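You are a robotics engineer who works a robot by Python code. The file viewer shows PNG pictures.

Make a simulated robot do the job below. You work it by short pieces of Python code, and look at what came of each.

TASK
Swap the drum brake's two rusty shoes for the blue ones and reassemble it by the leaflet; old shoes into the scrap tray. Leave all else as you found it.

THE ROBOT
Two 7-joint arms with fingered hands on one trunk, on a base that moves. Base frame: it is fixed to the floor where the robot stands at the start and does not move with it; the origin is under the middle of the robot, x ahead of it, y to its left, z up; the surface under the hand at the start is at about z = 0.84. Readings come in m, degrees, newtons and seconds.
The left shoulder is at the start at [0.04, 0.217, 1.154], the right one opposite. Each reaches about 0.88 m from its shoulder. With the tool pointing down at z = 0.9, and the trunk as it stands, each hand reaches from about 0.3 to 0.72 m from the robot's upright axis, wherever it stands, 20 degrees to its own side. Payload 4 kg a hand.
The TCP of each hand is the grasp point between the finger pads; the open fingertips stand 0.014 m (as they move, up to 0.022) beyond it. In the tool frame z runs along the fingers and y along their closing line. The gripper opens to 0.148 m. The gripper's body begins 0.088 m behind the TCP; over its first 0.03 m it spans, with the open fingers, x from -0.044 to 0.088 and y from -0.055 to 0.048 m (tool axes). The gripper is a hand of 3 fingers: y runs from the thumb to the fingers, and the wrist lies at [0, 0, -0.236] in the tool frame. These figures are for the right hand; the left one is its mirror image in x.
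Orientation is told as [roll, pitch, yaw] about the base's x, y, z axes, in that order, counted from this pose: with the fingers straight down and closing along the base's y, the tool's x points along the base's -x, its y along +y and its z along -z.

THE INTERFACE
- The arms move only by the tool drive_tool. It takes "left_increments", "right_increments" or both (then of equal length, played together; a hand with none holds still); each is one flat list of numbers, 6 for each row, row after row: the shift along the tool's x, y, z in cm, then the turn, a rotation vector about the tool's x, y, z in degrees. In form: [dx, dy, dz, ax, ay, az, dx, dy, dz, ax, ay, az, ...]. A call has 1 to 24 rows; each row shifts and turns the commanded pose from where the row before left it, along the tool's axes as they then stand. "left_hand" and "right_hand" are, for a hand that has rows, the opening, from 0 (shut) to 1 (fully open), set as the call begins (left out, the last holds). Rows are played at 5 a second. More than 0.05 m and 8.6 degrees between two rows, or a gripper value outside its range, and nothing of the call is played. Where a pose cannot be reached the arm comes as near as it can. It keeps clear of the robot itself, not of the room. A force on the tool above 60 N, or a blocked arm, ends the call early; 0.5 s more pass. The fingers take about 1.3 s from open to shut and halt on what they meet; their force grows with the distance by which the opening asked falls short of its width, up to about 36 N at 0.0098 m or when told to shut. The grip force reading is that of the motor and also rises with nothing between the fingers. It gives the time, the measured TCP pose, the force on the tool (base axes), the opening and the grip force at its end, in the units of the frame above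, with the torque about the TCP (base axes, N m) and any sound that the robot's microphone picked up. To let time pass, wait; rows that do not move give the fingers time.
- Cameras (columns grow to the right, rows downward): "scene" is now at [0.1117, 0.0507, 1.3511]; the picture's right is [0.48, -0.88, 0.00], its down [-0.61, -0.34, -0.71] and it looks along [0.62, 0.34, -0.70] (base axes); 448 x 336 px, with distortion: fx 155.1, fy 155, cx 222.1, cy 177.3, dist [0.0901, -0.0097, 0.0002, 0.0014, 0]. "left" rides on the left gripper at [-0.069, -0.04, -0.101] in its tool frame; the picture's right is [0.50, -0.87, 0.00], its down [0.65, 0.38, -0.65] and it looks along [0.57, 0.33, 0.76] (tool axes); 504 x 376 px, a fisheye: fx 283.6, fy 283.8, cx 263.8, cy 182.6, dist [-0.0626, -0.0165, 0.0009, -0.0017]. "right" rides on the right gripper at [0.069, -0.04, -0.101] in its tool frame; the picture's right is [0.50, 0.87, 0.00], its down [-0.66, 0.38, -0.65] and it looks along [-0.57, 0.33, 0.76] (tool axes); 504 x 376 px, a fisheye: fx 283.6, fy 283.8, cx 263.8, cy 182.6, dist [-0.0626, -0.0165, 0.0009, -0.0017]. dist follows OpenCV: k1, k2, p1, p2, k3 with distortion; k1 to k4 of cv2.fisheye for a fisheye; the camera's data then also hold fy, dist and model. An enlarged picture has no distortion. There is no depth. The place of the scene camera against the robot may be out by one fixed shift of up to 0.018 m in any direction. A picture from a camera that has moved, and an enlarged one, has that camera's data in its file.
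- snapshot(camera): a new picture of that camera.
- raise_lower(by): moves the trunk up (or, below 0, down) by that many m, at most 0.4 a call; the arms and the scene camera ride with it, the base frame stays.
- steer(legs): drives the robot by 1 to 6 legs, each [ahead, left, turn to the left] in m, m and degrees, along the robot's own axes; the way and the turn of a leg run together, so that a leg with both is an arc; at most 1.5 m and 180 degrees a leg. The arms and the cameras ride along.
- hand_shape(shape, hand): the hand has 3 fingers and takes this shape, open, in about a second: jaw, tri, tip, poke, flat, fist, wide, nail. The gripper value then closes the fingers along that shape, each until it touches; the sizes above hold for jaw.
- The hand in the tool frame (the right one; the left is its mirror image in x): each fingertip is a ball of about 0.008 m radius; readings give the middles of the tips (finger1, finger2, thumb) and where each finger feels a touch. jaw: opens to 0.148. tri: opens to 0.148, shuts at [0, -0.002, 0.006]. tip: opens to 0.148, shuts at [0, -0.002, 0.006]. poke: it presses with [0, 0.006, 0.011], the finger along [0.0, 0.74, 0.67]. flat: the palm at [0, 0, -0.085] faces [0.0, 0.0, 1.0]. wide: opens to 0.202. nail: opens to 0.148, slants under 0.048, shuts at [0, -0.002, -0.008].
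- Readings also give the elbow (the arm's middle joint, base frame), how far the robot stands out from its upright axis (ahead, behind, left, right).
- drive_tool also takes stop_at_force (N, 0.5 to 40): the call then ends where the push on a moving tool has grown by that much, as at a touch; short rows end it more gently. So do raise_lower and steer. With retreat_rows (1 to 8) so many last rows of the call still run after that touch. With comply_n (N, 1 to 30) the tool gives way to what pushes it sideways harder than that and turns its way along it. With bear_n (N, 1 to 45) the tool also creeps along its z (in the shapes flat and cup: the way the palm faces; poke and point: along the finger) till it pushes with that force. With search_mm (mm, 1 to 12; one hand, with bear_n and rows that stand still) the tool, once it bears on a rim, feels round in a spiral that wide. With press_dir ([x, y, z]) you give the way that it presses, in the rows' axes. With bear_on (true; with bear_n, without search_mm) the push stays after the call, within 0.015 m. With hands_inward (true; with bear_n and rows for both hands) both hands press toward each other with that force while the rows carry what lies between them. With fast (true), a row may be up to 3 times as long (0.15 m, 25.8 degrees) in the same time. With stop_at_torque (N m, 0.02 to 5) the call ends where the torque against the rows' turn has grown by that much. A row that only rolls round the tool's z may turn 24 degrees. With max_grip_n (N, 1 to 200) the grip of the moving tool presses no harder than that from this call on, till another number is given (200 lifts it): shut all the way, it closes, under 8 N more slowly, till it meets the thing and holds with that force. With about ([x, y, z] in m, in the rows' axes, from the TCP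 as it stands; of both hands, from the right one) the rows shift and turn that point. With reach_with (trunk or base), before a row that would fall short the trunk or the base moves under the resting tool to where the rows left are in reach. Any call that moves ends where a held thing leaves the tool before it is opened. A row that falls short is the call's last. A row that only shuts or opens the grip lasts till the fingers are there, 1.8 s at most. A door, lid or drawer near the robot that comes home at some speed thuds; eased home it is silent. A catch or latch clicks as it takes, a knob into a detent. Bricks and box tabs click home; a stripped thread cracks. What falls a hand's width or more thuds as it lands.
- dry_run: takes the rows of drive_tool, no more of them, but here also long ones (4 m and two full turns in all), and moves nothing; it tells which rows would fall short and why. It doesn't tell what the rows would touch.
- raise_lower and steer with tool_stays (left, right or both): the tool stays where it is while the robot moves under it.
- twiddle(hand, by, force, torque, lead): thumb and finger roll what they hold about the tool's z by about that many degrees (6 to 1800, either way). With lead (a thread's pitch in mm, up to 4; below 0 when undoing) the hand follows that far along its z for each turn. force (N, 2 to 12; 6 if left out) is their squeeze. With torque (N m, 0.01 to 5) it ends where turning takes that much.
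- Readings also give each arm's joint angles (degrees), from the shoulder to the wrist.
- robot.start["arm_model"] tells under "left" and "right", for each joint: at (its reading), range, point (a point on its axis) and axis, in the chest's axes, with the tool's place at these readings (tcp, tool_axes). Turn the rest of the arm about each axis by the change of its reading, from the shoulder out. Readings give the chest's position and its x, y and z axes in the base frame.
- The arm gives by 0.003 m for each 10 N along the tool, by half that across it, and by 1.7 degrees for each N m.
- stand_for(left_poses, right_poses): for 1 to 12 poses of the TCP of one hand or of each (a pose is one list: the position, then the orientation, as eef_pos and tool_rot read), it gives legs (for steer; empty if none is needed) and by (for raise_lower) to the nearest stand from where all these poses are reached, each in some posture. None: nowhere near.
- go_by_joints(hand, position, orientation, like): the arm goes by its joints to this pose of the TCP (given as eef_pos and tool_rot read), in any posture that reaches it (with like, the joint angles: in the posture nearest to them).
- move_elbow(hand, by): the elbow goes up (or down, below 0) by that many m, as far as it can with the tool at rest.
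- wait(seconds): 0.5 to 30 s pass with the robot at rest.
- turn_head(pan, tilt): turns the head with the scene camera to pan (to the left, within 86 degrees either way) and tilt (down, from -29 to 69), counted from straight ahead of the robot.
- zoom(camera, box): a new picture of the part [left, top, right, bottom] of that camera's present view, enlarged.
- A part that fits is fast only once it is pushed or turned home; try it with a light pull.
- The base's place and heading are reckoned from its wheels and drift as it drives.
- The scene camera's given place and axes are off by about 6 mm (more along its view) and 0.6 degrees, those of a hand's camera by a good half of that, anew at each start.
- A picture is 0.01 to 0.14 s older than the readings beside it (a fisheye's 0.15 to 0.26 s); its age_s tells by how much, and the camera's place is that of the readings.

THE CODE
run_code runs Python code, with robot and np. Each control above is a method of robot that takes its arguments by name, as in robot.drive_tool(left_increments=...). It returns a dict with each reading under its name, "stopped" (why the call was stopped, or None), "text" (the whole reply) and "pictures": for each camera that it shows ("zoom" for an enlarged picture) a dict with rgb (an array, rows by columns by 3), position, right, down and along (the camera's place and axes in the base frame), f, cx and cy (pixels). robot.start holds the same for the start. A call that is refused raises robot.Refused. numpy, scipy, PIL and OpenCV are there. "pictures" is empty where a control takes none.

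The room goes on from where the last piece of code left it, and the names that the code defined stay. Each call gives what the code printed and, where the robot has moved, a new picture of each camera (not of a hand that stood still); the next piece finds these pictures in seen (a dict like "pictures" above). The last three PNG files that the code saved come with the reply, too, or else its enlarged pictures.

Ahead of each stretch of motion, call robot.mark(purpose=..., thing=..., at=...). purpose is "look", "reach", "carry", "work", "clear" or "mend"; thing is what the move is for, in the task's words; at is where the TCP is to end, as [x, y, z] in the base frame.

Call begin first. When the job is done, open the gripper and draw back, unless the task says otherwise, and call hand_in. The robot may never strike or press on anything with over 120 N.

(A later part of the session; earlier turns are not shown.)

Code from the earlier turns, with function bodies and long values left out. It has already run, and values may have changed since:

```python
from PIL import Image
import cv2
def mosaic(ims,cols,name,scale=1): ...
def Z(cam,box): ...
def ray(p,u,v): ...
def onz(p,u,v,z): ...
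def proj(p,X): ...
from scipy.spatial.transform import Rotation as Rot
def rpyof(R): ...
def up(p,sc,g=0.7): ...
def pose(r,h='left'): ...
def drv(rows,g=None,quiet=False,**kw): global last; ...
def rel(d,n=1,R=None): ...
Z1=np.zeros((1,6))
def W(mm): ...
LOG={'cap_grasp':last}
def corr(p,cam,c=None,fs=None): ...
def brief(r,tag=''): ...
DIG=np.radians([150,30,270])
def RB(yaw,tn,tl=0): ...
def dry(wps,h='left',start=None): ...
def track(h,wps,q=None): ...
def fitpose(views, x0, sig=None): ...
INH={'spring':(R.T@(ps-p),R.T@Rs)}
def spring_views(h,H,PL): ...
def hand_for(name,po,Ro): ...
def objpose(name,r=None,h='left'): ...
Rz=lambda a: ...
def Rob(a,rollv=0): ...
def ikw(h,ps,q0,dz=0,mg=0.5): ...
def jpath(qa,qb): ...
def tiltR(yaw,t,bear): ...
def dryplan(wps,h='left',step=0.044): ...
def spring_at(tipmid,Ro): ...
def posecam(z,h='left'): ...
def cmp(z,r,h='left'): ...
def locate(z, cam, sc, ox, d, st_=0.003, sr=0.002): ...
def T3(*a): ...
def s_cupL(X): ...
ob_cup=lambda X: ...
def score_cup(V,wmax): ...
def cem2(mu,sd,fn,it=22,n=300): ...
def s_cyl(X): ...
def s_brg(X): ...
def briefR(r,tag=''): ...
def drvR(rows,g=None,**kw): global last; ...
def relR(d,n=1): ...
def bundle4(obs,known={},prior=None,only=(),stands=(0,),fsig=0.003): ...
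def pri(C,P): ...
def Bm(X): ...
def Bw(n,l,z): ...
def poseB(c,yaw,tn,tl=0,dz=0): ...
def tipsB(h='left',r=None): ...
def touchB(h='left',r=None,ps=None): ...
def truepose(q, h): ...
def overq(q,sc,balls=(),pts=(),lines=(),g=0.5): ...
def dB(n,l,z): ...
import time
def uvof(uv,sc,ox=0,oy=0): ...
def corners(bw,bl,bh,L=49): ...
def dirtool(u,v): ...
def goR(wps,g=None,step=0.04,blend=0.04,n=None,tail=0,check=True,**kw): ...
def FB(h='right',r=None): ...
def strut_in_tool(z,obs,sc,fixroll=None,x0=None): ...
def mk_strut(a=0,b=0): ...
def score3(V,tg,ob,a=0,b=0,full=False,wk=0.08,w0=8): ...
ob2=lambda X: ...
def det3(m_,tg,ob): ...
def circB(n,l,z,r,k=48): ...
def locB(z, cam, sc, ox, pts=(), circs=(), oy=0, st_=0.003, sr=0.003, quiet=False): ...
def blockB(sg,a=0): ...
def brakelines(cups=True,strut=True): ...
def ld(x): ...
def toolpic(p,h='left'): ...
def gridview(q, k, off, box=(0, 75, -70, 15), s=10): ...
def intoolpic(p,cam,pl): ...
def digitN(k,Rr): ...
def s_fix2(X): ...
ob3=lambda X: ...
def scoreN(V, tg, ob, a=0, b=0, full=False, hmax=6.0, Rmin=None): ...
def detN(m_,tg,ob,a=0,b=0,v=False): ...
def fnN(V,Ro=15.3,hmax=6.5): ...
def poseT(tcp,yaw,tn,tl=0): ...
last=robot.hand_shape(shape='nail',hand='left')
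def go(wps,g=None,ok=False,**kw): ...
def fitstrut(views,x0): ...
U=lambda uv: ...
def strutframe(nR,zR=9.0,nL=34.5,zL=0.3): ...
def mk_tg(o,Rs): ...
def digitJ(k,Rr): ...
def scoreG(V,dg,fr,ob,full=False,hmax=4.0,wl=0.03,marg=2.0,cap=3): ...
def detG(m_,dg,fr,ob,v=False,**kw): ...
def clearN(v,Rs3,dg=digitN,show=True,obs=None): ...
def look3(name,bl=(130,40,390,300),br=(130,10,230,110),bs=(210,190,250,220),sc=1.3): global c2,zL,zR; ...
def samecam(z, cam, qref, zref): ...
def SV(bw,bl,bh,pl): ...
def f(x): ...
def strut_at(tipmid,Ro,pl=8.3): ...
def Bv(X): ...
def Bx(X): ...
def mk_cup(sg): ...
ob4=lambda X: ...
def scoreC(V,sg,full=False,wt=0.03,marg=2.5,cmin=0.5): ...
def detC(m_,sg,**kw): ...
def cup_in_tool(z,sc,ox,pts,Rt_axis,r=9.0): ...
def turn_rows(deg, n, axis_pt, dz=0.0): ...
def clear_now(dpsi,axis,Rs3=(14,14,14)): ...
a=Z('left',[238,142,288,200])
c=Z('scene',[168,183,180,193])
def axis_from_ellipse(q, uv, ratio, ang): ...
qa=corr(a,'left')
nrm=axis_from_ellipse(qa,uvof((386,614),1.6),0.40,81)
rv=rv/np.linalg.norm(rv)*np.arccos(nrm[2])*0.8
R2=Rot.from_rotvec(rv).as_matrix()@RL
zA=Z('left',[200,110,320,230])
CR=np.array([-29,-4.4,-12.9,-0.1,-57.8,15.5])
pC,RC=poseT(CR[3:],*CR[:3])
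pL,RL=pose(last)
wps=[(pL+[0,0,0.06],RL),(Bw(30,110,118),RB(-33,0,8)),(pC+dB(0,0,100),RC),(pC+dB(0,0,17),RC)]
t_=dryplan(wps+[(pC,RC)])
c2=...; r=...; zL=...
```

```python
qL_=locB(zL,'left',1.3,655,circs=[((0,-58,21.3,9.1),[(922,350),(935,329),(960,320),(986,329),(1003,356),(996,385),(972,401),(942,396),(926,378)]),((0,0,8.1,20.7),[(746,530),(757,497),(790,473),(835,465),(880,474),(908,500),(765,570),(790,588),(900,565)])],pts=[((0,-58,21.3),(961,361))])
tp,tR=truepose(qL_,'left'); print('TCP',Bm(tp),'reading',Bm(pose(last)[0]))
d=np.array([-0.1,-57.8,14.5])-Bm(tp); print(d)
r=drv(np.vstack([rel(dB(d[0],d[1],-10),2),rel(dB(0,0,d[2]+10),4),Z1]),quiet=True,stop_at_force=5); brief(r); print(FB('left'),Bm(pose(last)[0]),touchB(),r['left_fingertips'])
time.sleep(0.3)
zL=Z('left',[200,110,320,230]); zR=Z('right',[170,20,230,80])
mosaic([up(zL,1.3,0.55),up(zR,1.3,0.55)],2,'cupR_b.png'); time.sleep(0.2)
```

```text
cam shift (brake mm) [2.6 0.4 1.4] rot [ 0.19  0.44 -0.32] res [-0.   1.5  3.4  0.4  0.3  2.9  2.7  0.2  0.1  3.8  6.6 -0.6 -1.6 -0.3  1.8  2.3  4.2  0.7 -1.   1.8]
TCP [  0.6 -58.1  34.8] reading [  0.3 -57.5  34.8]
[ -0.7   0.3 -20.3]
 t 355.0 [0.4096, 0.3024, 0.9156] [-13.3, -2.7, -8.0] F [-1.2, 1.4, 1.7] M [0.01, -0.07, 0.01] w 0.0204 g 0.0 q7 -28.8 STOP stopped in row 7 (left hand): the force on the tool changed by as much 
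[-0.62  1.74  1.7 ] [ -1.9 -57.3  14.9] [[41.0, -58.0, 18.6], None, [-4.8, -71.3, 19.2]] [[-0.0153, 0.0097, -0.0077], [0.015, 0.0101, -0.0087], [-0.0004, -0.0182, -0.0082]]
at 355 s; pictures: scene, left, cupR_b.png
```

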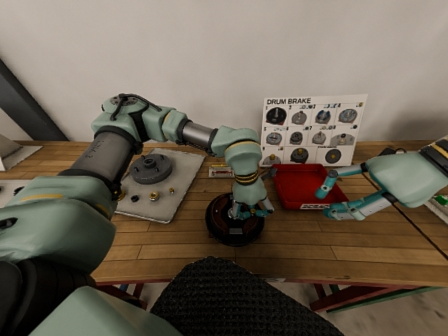

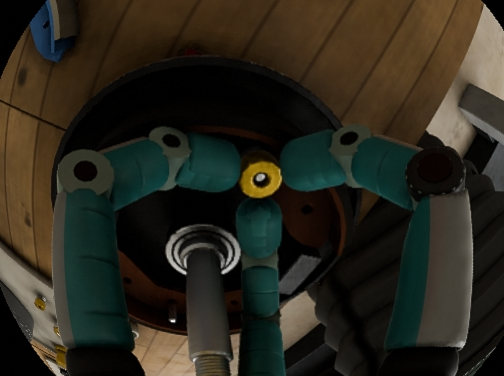

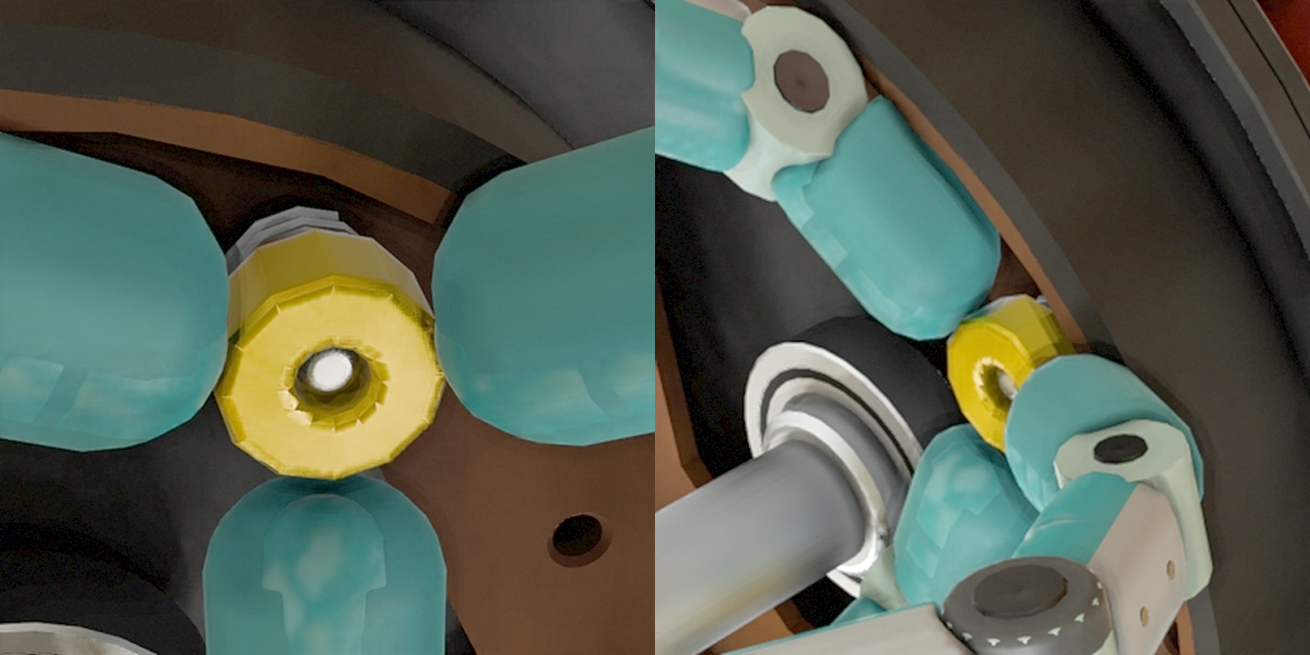

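```python
r=drv([Z1]*3,g=0.0,max_grip_n=18,quiet=True); brief(r); print(FB('left'),Bm(pose(last)[0]),touchB())
axR=Bw(*np.append(np.mean(touchB(),0)[:2],18)); print(Bm(axR))
axR=(axR+Bw(-1.0,-57.6,18))/2
robot.mark(purpose='work',thing='right hold-down cup',at=pose(last)[0].round(4).tolist())
r=drv(np.vstack([turn_rows(54,9,axR,dz=0.001),Z1]),quiet=True,stop_at_torque=0.25); brief(r); print(FB('left'),Bm(pose(last)[0]),touchB())
time.sleep(0.3); zB=Z('left',[200,110,320,230]); zR=Z('right',[170,20,230,80])
mosaic([up(zL,1.3,0.55),up(zB,1.3,0.55),up(zR,1.3,0.55)],3,'cupR_c.png'); time.sleep(0.2)
```

```text
t 356.2 [0.41, 0.3023, 0.9155] [-13.3, -2.6, -8.0] F [-0.2, 0.07, 2.21] M [-0.02, 0.01, -0.02] w 0.0137 g 12.4 q7 -28.9  
[-0.16  0.14  2.21] [ -1.6 -57.5  14.8] [[8.7, -57.4, 17.0], [-4.3, -50.6, 15.2], [-4.5, -64.8, 20.6]]
[ -0.  -57.6  18. ]
 t 358.5 [0.4111, 0.3027, 0.9174] [-13.6, -2.6, 45.9] F [0.6, -1.7, 2.5] M [0.0, -0.01, -0.04] w 0.0129 g 17.9 q7 30.5  
[-0.05 -1.8   2.5 ] [ -0.4 -57.5  16.7] [[5.1, -49.5, 18.8], [-8.3, -57.4, 17.1], [3.7, -65.4, 22.6]]
at 359 s; pictures: scene, left, cupR_c.png
```

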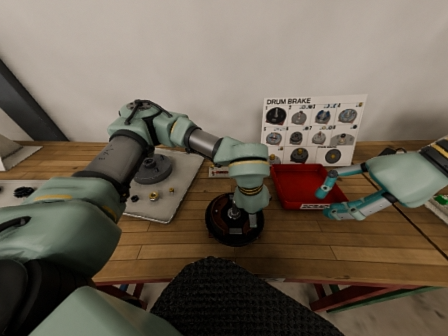

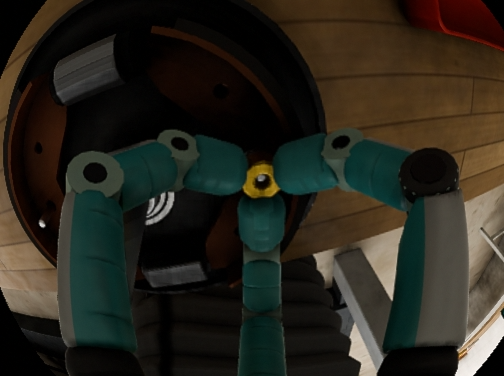

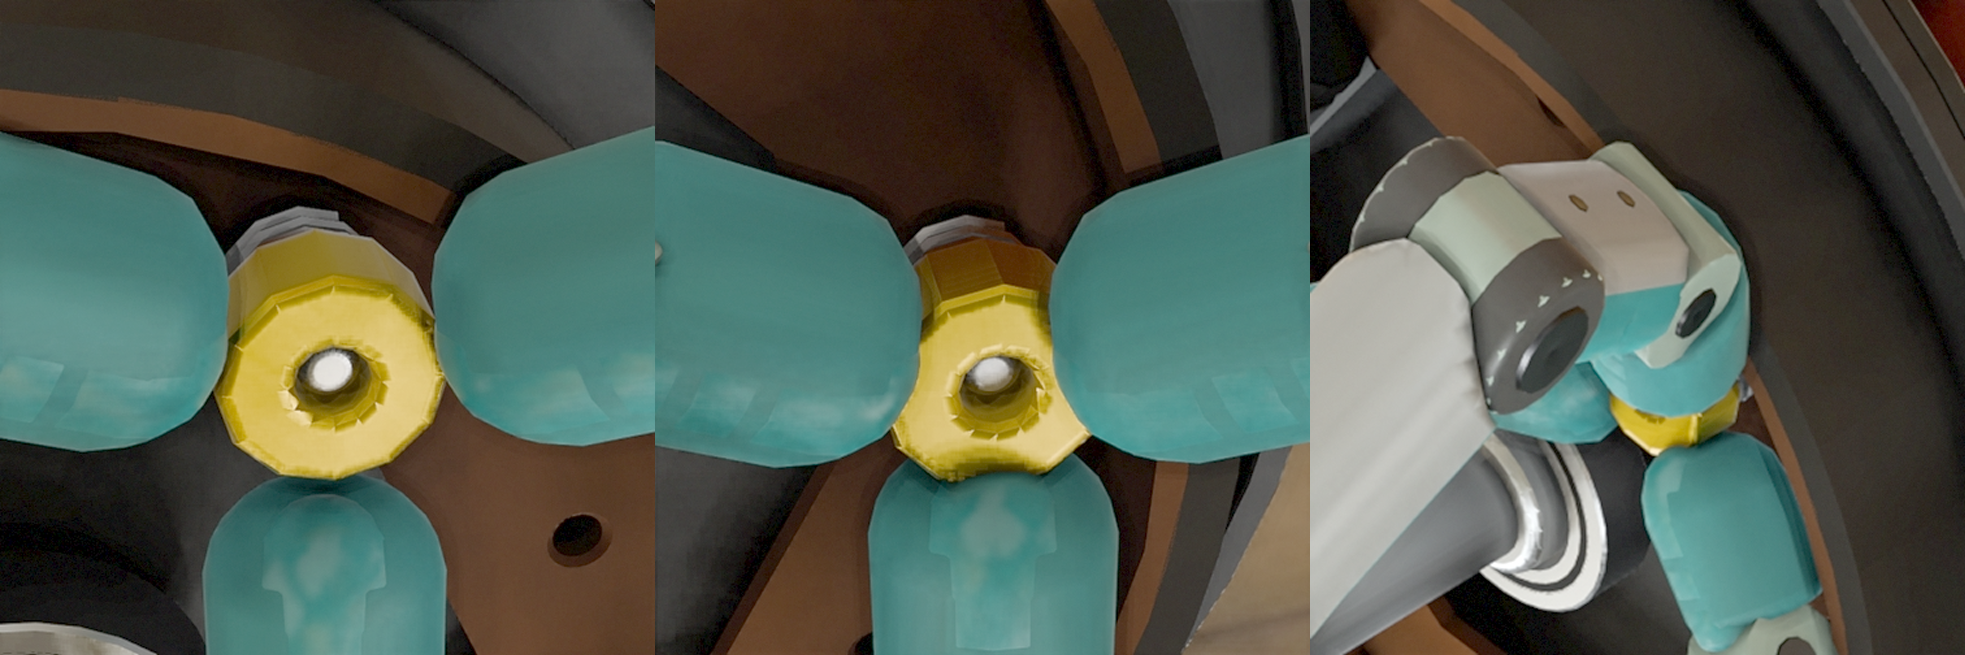

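```python
r=drv(np.vstack([Z1,turn_rows(-54,7,axR,dz=-0.0012)]),g=W(17),quiet=True); brief(r); print(FB('left'),Bm(pose(last)[0]),touchB())
r=drv([Z1]*3,g=0.0,max_grip_n=12,quiet=True); brief(r); print(FB('left'),Bm(pose(last)[0]),touchB())
r=drv(np.vstack([turn_rows(32,5,axR,dz=0.002),Z1]),quiet=True,stop_at_torque=0.2); brief(r); print(FB('left'),Bm(pose(last)[0]))
for i in range(3):
    r=drv(np.vstack([turn_rows(7.5,1,axR,dz=0.0005),Z1,Z1]),quiet=True,stop_at_torque=0.2); brief(r); print(FB('left'),Bm(pose(last)[0]))
    if Bm(pose(last)[0])[2]>18.6 and FB('left')[2]>-1: break
time.sleep(0.3); zB=Z('left',[200,110,320,230]); zR=Z('right',[170,20,230,80])
mosaic([up(zB,1.3,0.55),up(zR,1.3,0.55)],2,'cupR_d.png'); time.sleep(0.2)
```

```text
t 361.2 [0.412, 0.3031, 0.9166] [-13.5, -2.5, -8.3] F [-0.3, 1.3, 0.3] M [0.0, -0.05, 0.05] w 0.0186 g 0.1 q7 -29.9  
[0.18 1.32 0.3 ] [  0.6 -57.5  15.9] [[42.7, -57.0, 20.0], None, None]
 t 362.1 [0.4109, 0.3019, 0.9153] [-13.5, -2.5, -8.2] F [-0.45, 0.9, 1.9] M [-0.01, -0.03, 0.04] w 0.0158 g 8.3 q7 -29.8  
[-0.1  1.   1.9] [ -0.9 -58.2  14.6] [[8.1, -57.4, 18.7], [-4.7, -50.9, 19.2], [-5.6, -64.4, 23.6]]
 t 363.6 [0.4129, 0.3024, 0.915] [-13.4, -2.5, 23.8] F [-0.8, -0.4, -1.3] M [-0.03, -0.05, 0.0] w 0.0152 g 8.1 q7 7.2  
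[-0.89 -0.09 -1.3 ] [  1.2 -58.5  14.3]
 t 364.8 [0.4129, 0.3026, 0.9154] [-13.5, -2.6, 31.4] F [-0.32, -0.92, -2.42] M [0.03, -0.01, -0.01] w 0.015 g 11.9 q7 16.2  
[-0.63 -0.75 -2.42] [  1.3 -58.3  14.7]
 t 365.8 [0.411, 0.3025, 0.9185] [-13.4, -2.4, 38.8] F [1.13, -0.23, 0.14] M [0.01, -0.02, 0.0] w 0.0148 g 8.9 q7 23.8  
[ 0.97 -0.62  0.14] [ -0.6 -57.7  17.8]
 t 366.6 [0.4108, 0.3041, 0.9177] [-13.3, -2.4, 46.5] F [0.94, -0.6, -0.11] M [-0.04, -0.01, 0.01] w 0.0148 g 8.3 q7 31.3  
[ 0.66 -0.9  -0.11] [ -0.2 -56.1  17. ]
at 367 s; pictures: scene, cupR_d.png
```

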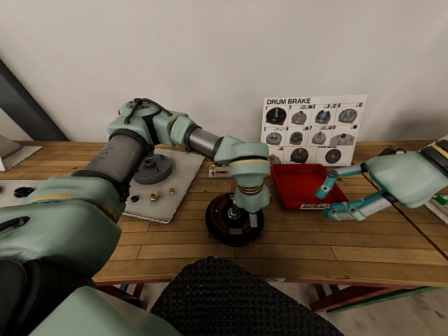

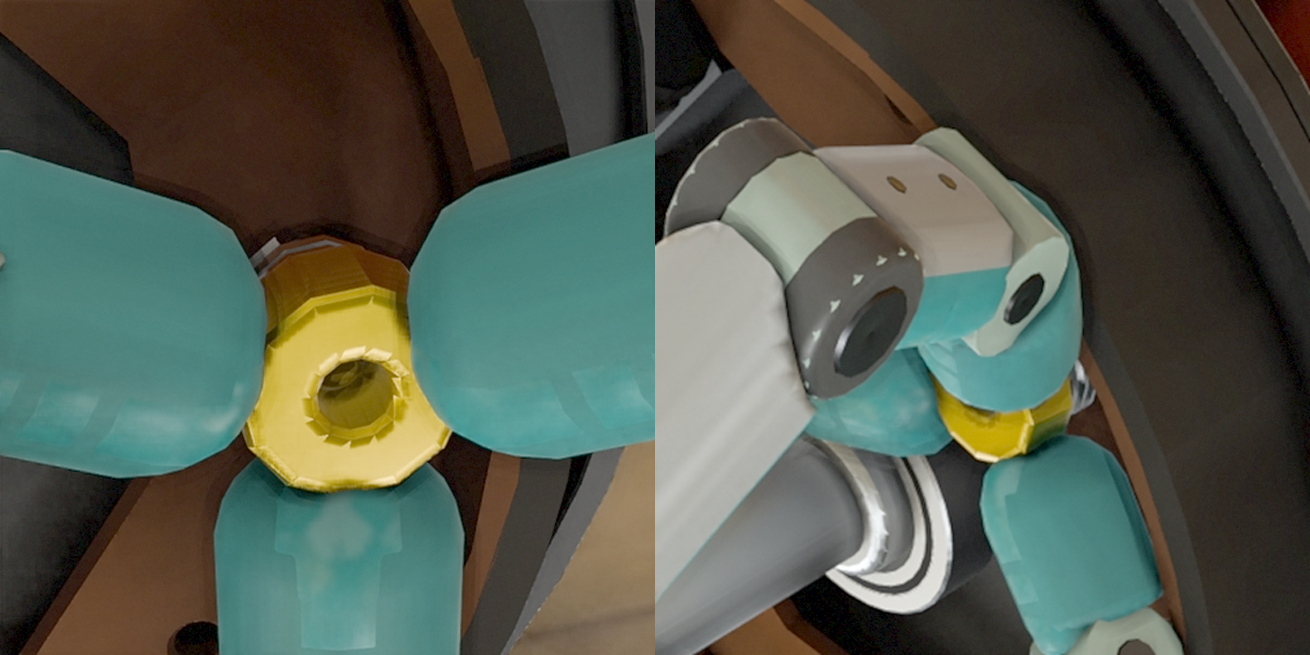

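```python
LOG['cupR_free']={k:v for k,v in last.items() if k!='pictures'}
qS_=corr(c2,'scene')
print('tray edge',[onz(qS_,*uvof(uv,1.45,0,655),0.848)[:2].round(3) for uv in ((390,1130),(500,925),(600,750))],'cup',onz(qS_,*uvof((334,912),1.45,0,655),0.8606).round(4),'washer',onz(qS_,*uvof((149,976),1.45,0,655),0.862).round(4))
robot.mark(purpose='carry',thing='right hold-down cup',at=[0.372,0.628,0.856])
r=drv(np.vstack([rel(dB(0.3,-0.8,8),3),rel(dB(0,-1,14),2)]),quiet=True,stop_at_force=6); brief(r); print(r.get('left_touch'))
time.sleep(0.3); a=Z('left',[238,148,288,205]); zR=Z('right',[150,20,210,80])
mosaic([up(a,1.5,0.5),up(zR,1.5,0.55)],2,'cupR_e.png'); time.sleep(0.2)
```

```text
tray edge [array([0.368, 0.572]), array([0.465, 0.583]), array([0.567, 0.593])] cup [0.4394 0.639  0.8606] washer [0.3878 0.6842 0.862 ]
 t 368.2 [0.4115, 0.3, 0.9389] [-13.5, -2.3, 46.5] F [0.0, 0.2, 0.9] M [-0.02, 0.01, 0.0] w 0.0147 g 7.8 q7 30.4  
[[-0.0067, 0.0048, -0.0038], [0.0086, 0.0036, -0.0034], [0.0008, -0.0105, -0.0052]]
at 368 s; pictures: scene, left, cupR_e.png
```

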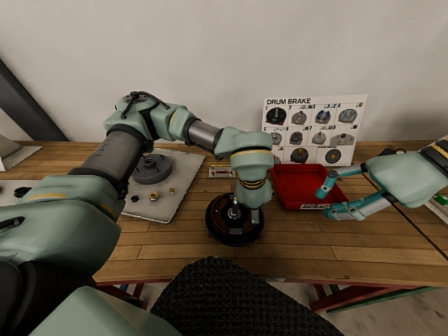

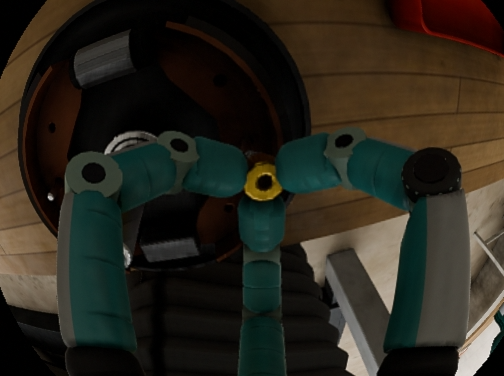

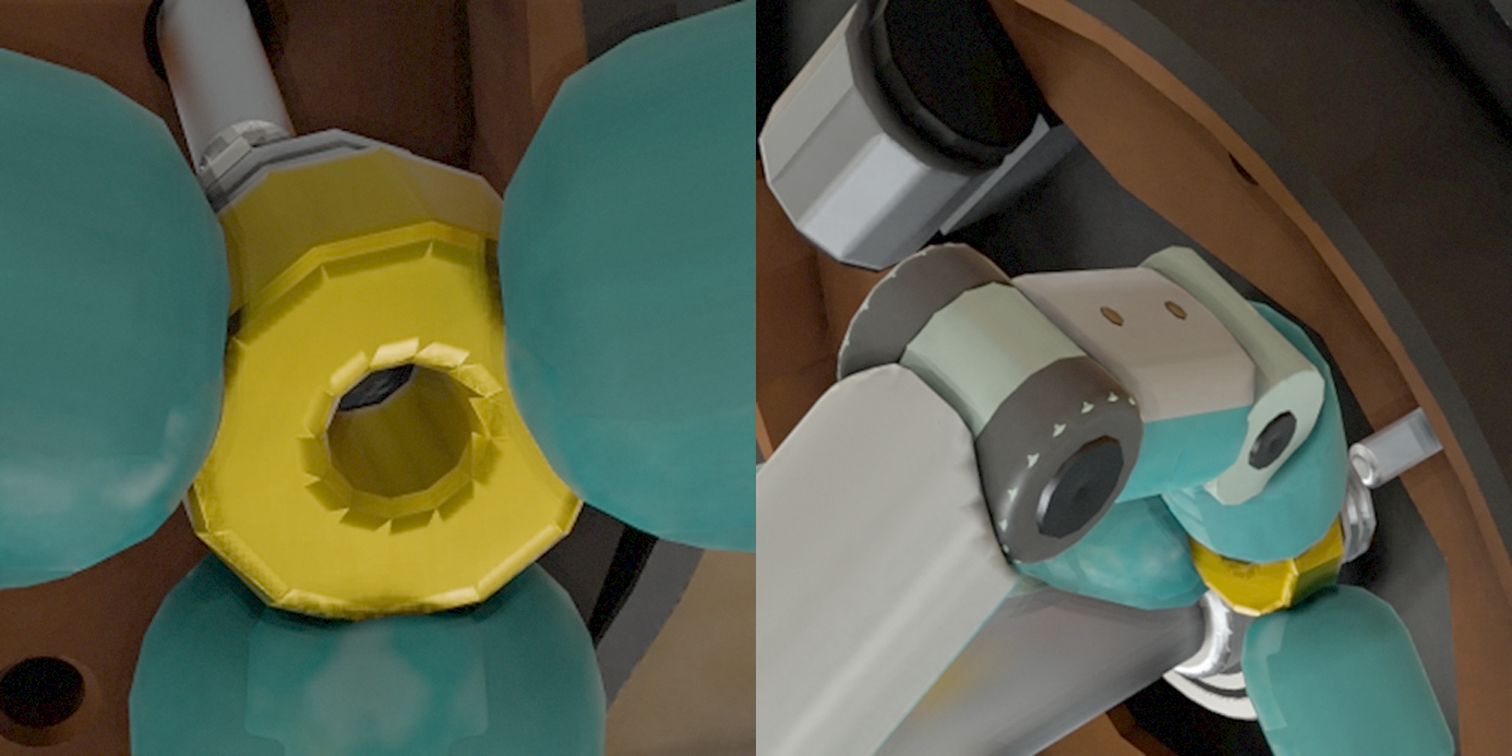

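```python
import inspect,time
for k in ['cupL_free','cupL_place','cupR_free']:
    v=LOG[k]
    print(k, (v['left_eef_pos'],v['left_tool_rot'],v['left_joint angles']) if isinstance(v,dict) and 'left_eef_pos' in v else v)
print(INH)
a=Z('left',(190,110,340,260)); 
mosaic([up(a,2,0.6)],1,'cupR_a.png'); time.sleep(0.2)
```

```text
cupL_free ([0.3685, 0.4108, 0.9198], [4.2, 12.5, -16.4], [105.4, 39.9, -110.8, 124.2, -105.9, 99.1, -49.9])
cupL_place ([0.4382, 0.6388, 0.8542], [4.8, 21.7, -16.2], [104.6, 59.1, -126.1, 97.7, -113.6, 105.6, -98.7])
cupR_free ([0.4108, 0.3041, 0.9177], [-13.3, -2.4, 46.5], [92.5, 33.8, -93.4, 130.5, -133.5, 99.7, 31.3])
{'spring': (array([-0.0011, -0.0029,  0.0085]), array([[-0.0332,  0.9987,  0.0386],
       [ 0.6783,  0.0509, -0.733 ],
       [-0.734 ,  0.0018, -0.6791]])), 'strut': (array([ 0.025 , -0.0048,  0.0094]), array([[-0.0587,  0.9716,  0.2291],
       [ 0.9775,  0.0093,  0.2109],
       [ 0.2028,  0.2364, -0.9503]]))}
at 368 s; pictures: cupR_a.png
```

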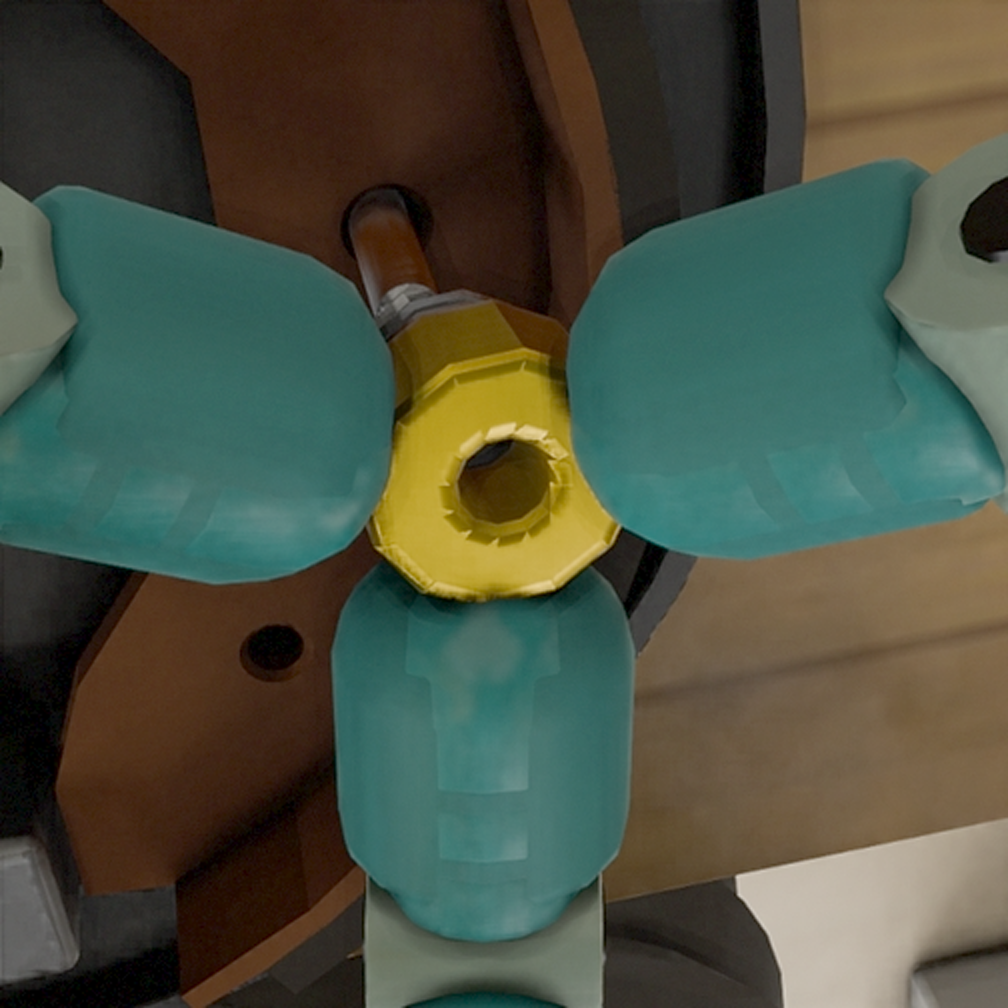

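```python
p,R=pose(last)
sr=robot.snapshot(camera='right')['pictures']['right']; ss=robot.snapshot(camera='scene')['pictures']['scene']
ur=proj(corr(sr,'right'),p)[0]; us=proj(corr(ss,'scene'),p)[0]; print(ur,us)
b=Z('right',(ur[0]-40,max(0,ur[1]-30),ur[0]+40,max(0,ur[1]-30)+60)); c=Z('scene',(us[0]-16,us[1]-12,us[0]+16,us[1]+12))
mosaic([up(b,1.6,0.55),up(c,1.6,0.55)],2,'cupR_b.png'); time.sleep(0.2)
```

```text
[188.4912  56.7123] [254.3631 207.9278]
at 368 s; pictures: cupR_b.png
```

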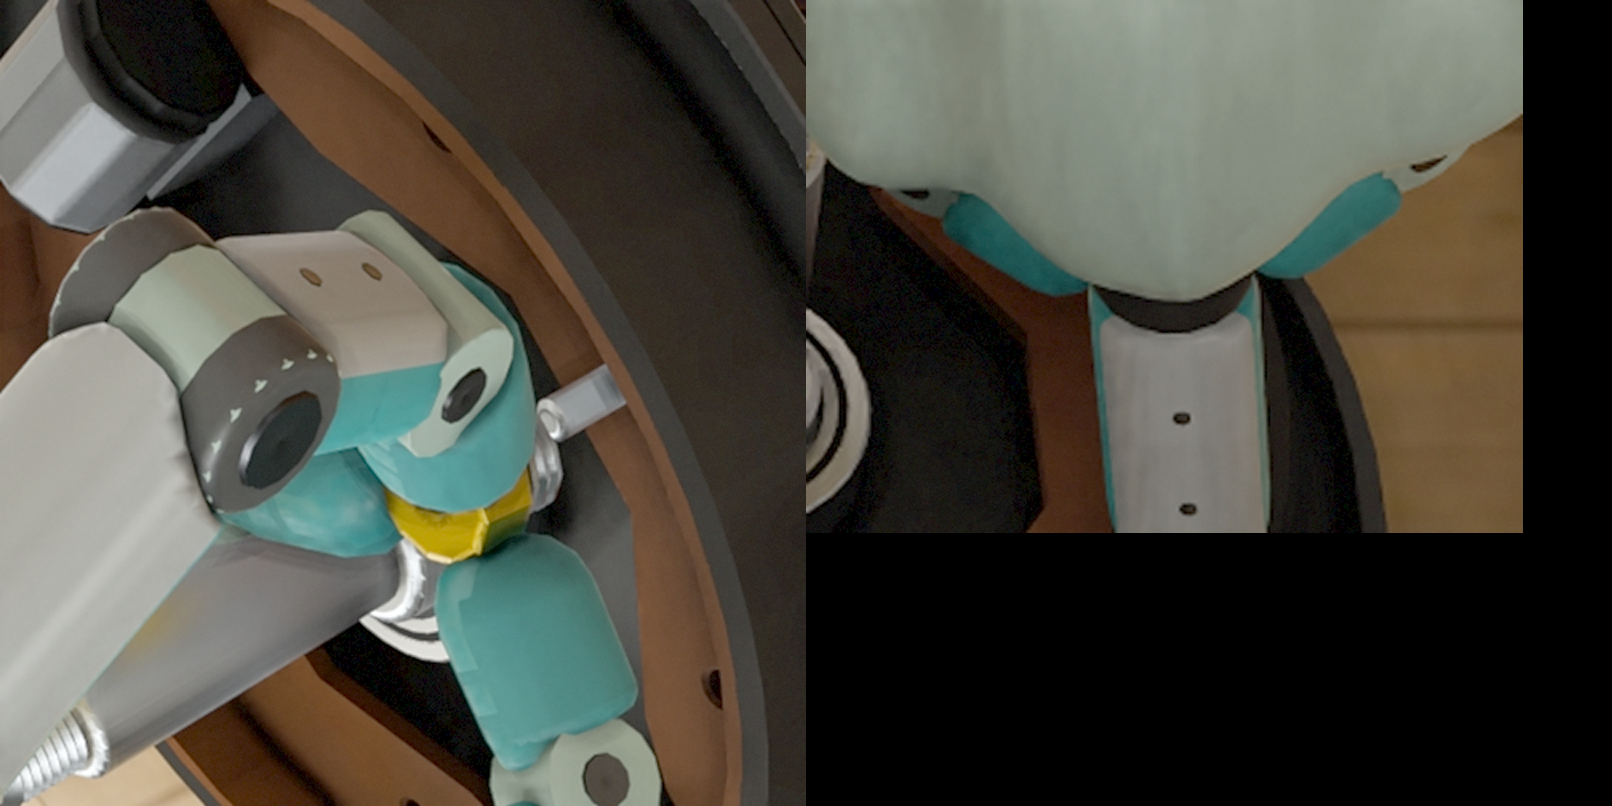

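```python
q=corr(a,'left')
o,d=ray(q,*uvof((500,483),2))
# distance from head radius
o1,d1=ray(q,*uvof((368,528),2)); o2,d2=ray(q,*uvof((622,522),2))
print(np.degrees(np.arccos(d1@d2)), 9.2/np.tan(np.arccos(d1@d2)/2))
for dist in (0.122,0.126,0.130):
    T=o+d*dist; print(dist,T,R.T@(T-p)*1000,[(proj(q,T-[0,0,h])[0]-proj(q,T)[0])*2 for h in (0.008,0.010,0.0186)])
print('view angle',np.degrees(np.arccos(-d[2])))
im=up(a,2,0.5)[230:660,300:700]; im=cv2.resize(im,None,fx=2.5,fy=2.5,interpolation=cv2.INTER_CUBIC); Image.fromarray(im).save('cupR_c.png')
pic=LOG['cupL_pic']; print(type(pic))
time.sleep(0.2)
```

```text
8.087744481692026 130.13408582733476
0.122 [0.4077 0.2967 0.9382] [4.993  0.6048 0.3841] [array([-20.9864, -57.7781]), array([-25.8972, -71.2981]), array([ -45.6555, -125.6953])]
0.126 [0.4059 0.2956 0.9348] [7.2598 1.8876 3.4199] [array([-20.3537, -56.0361]), array([-25.1261, -69.1752]), array([ -44.3651, -122.1425])]
0.13 [0.404  0.2944 0.9315] [9.5266 3.1705 6.4557] [array([-19.758 , -54.3962]), array([-24.3996, -67.1751]), array([ -43.1456, -118.785 ])]
view angle 33.39132120670466
<class 'dict'>
at 368 s; pictures: cupR_c.png
```

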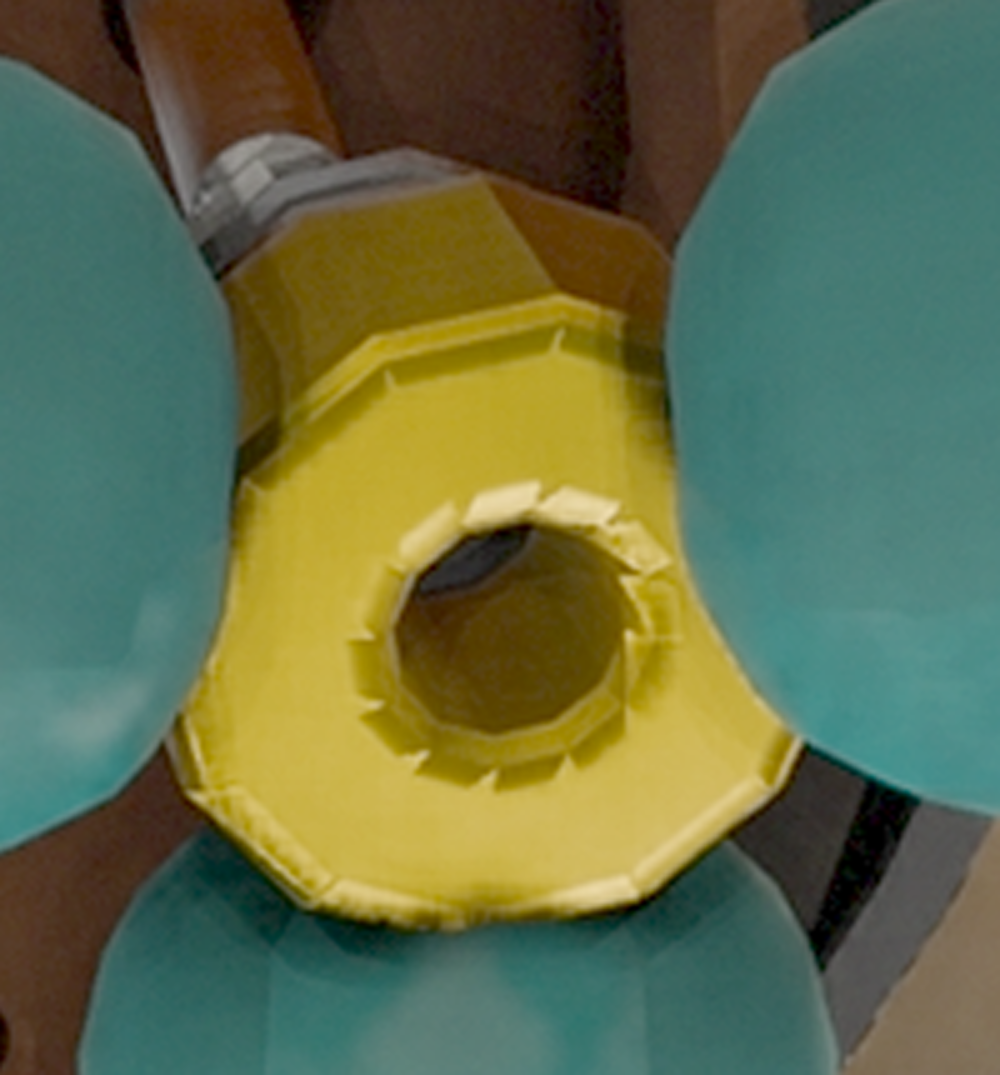

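```python
ax=axis_from_ellipse(q,uvof((500,483),2),0.885,62); print(ax,np.degrees(np.arccos(ax[2])))
v=np.cross(ax,[0,0,1]); Q=Rot.from_rotvec(v/np.linalg.norm(v)*np.arccos(ax[2])).as_matrix()
Rc=Q@R; print(rpyof(Rc))
Rs=Rz(-46)@Rc; print(rpyof(Rs), np.degrees(np.arccos(-Rs[2,2])))
top=o+d*0.124; tin=R.T@(top-p); print(tin*1000)
topw=np.array([0.370,0.622,0.842+0.0186]); ps=topw-Rs@tin; print(ps)
wps=[(p+[0.004,-0.004,0.075],R),(np.array([0.385,0.45,1.02]),Rz(-20)@R),(ps+[0,0,0.08],Rs),(ps+[0,0,0.012],Rs)]
print(dryplan(wps))
```

```text
[ 0.1211 -0.0004  0.9926] 6.957202583446055
[-18.5941  -7.0582  46.9162]
[-18.5941  -7.0582   0.9162] 19.84431483860272
[6.1264 1.2462 1.902 ]
[0.3758 0.6215 0.8635]
('every row is in reach', 13)
at 368 s; pictures: scene
```

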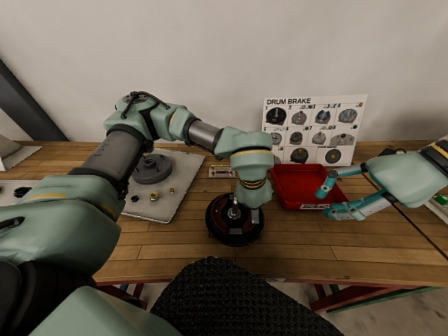

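```python
Q=Rot.from_rotvec(v/np.linalg.norm(v)*np.radians(5)).as_matrix(); Rs=Rz(-46)@Q@R
top=o+d*0.1135; tin=R.T@(top-p); ps=topw-Rs@tin; print(tin*1000,ps,rpyof(Rs))
robot.mark(purpose='carry',thing='right hold-down cup',at=[float(x) for x in ps])
wps=[(p+[0.004,-0.004,0.078],R),(np.array([0.385,0.45,1.02]),Rz(-20)@R),(ps+[0,0,0.08],Rs),(ps+[0,0,0.012],Rs)]
r=go(wps,step=0.04,blend=0.03)
time.sleep(0.3); a=Z('left',(130,40,390,300)); mosaic([up(a,1.6,0.6)],1,'cupR_d.png'); time.sleep(0.2)
```

```text
[ 0.1761 -2.1214 -6.0669] [0.3708 0.6222 0.8542] [-17.1535  -5.7236   0.7558]
  rows 14 err mm [1.6 0.4 1. ] deg [ 0.26 -0.27  0.17]
 t 372.1 [0.3724, 0.6226, 0.8672] [-16.9, -6.0, 0.9] F [-0.2, 0.1, 0.0] M [0.0, -0.03, 0.02] w 0.0143 g 8.8 q7 -75.5
at 372 s; pictures: scene, left, cupR_d.png
```

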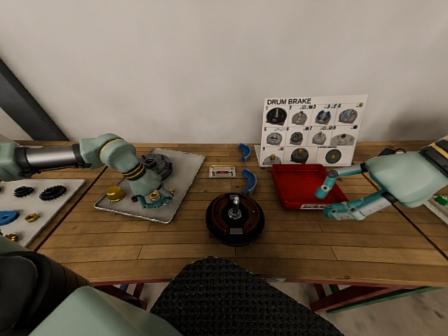

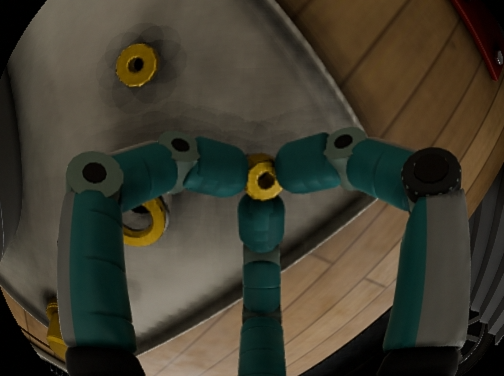

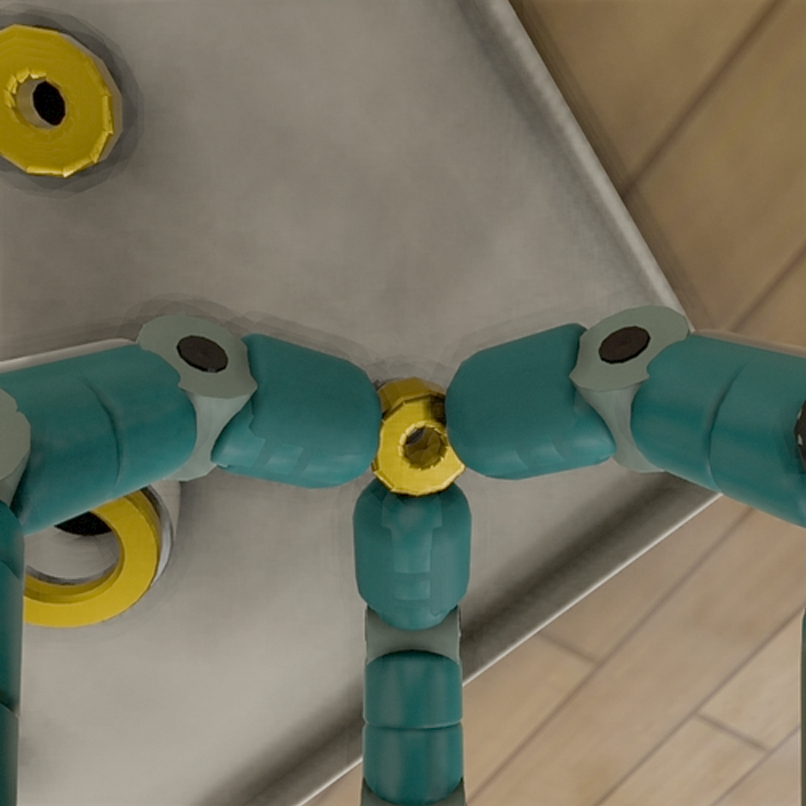

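```python
rows=np.vstack([rel([0,0,-0.008],2),rel([0,0,-0.008],6)])
r=drv(rows,quiet=True,stop_at_force=1.5); brief(r)
time.sleep(0.3); a=Z('left',(190,110,340,260)); mosaic([up(a,1.5,0.6)],1,'cupR_e.png'); time.sleep(0.2)
```

```text
t 374.4 [0.3727, 0.623, 0.8539] [-16.9, -5.7, 0.9] F [0.4, 0.6, 0.0] M [0.02, -0.01, -0.05] w 0.0143 g 9.0 q7 -74.8 STOP stopped in row 8 (left hand): the force on the tool changed by as much
at 374 s; pictures: scene, left, cupR_e.png
```

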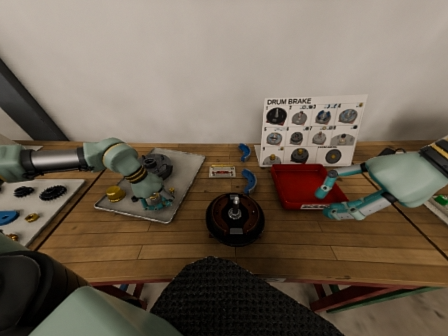

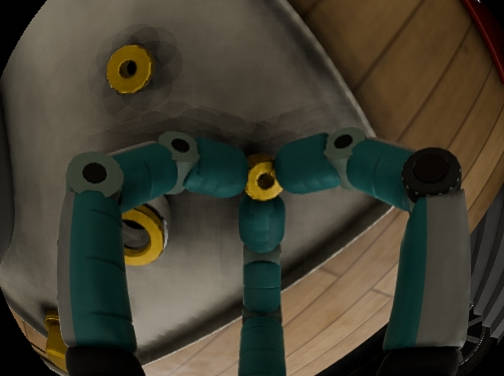

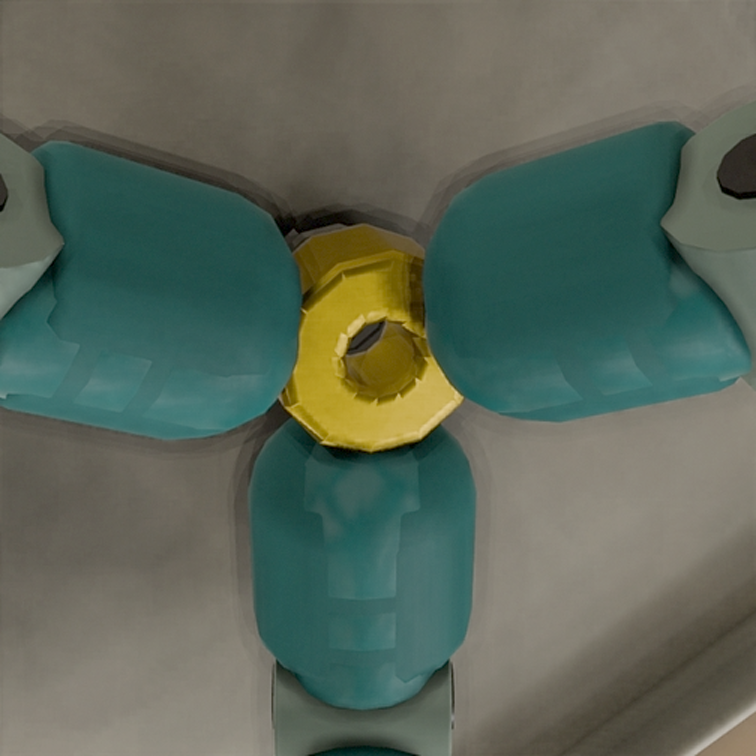

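```python
LOG['cupR_place']=last
robot.mark(purpose='clear',thing='right hold-down cup',at=[0.3727,0.623,0.90])
r=drv(np.zeros((2,6)),W(20),quiet=True); brief(r); LOG['cupR_open']=r
time.sleep(0.3); a=Z('left',(190,110,340,260)); LOG['cupR_pic']=a; mosaic([up(a,1.5,0.6)],1,'cupR_f.png'); time.sleep(0.2)
```

```text
t 375.7 [0.3726, 0.623, 0.8541] [-17.0, -6.0, 0.8] F [0.04, 0.04, -0.08] M [0.0, 0.01, 0.02] w 0.0203 g 0.0 q7 -74.8
at 376 s; pictures: scene, left, cupR_f.png
```

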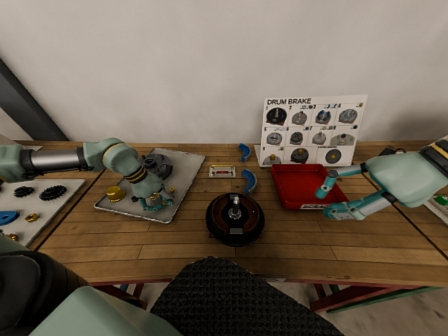

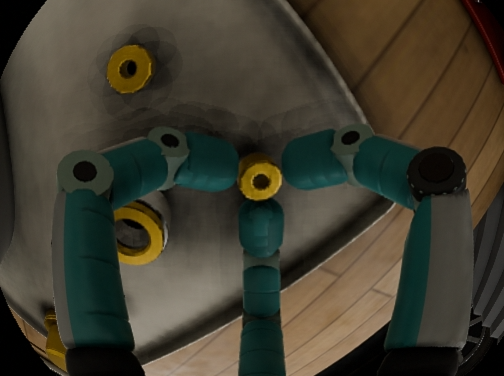

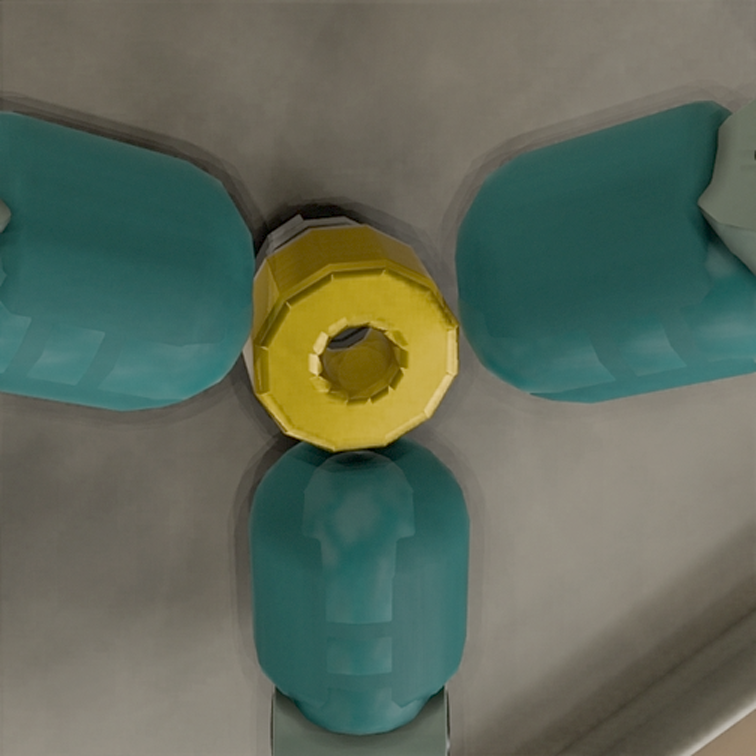

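```python
print([ (j['range']) for j in robot.start['arm_model']['left']['joints']] if 'joints' in robot.start['arm_model']['left'] else robot.start['arm_model']['left'].keys())
print(DIG)
cS=Z('scene',(225,135,355,232)); bR=Z('right',(110,0,270,120))
mosaic([up(cS,2,0.6),up(bR,1.8,0.55)],2,'scrap_a.png'); time.sleep(0.2)
pr,Rr_=pose(last,'right'); print(Rr_, pr-0.236*Rr_[:,2])
```

```text
dict_keys(['at', 'range', 'point', 'axis', 'slides', 'tcp', 'tool_axes'])
[2.618  0.5236 4.7124]
[[ 0.7743 -0.6279 -0.0785]
 [-0.499  -0.6822  0.5345]
 [-0.3891 -0.3747 -0.8415]] [0.4231 0.019  1.2489]
at 376 s; pictures: scrap_a.png
```

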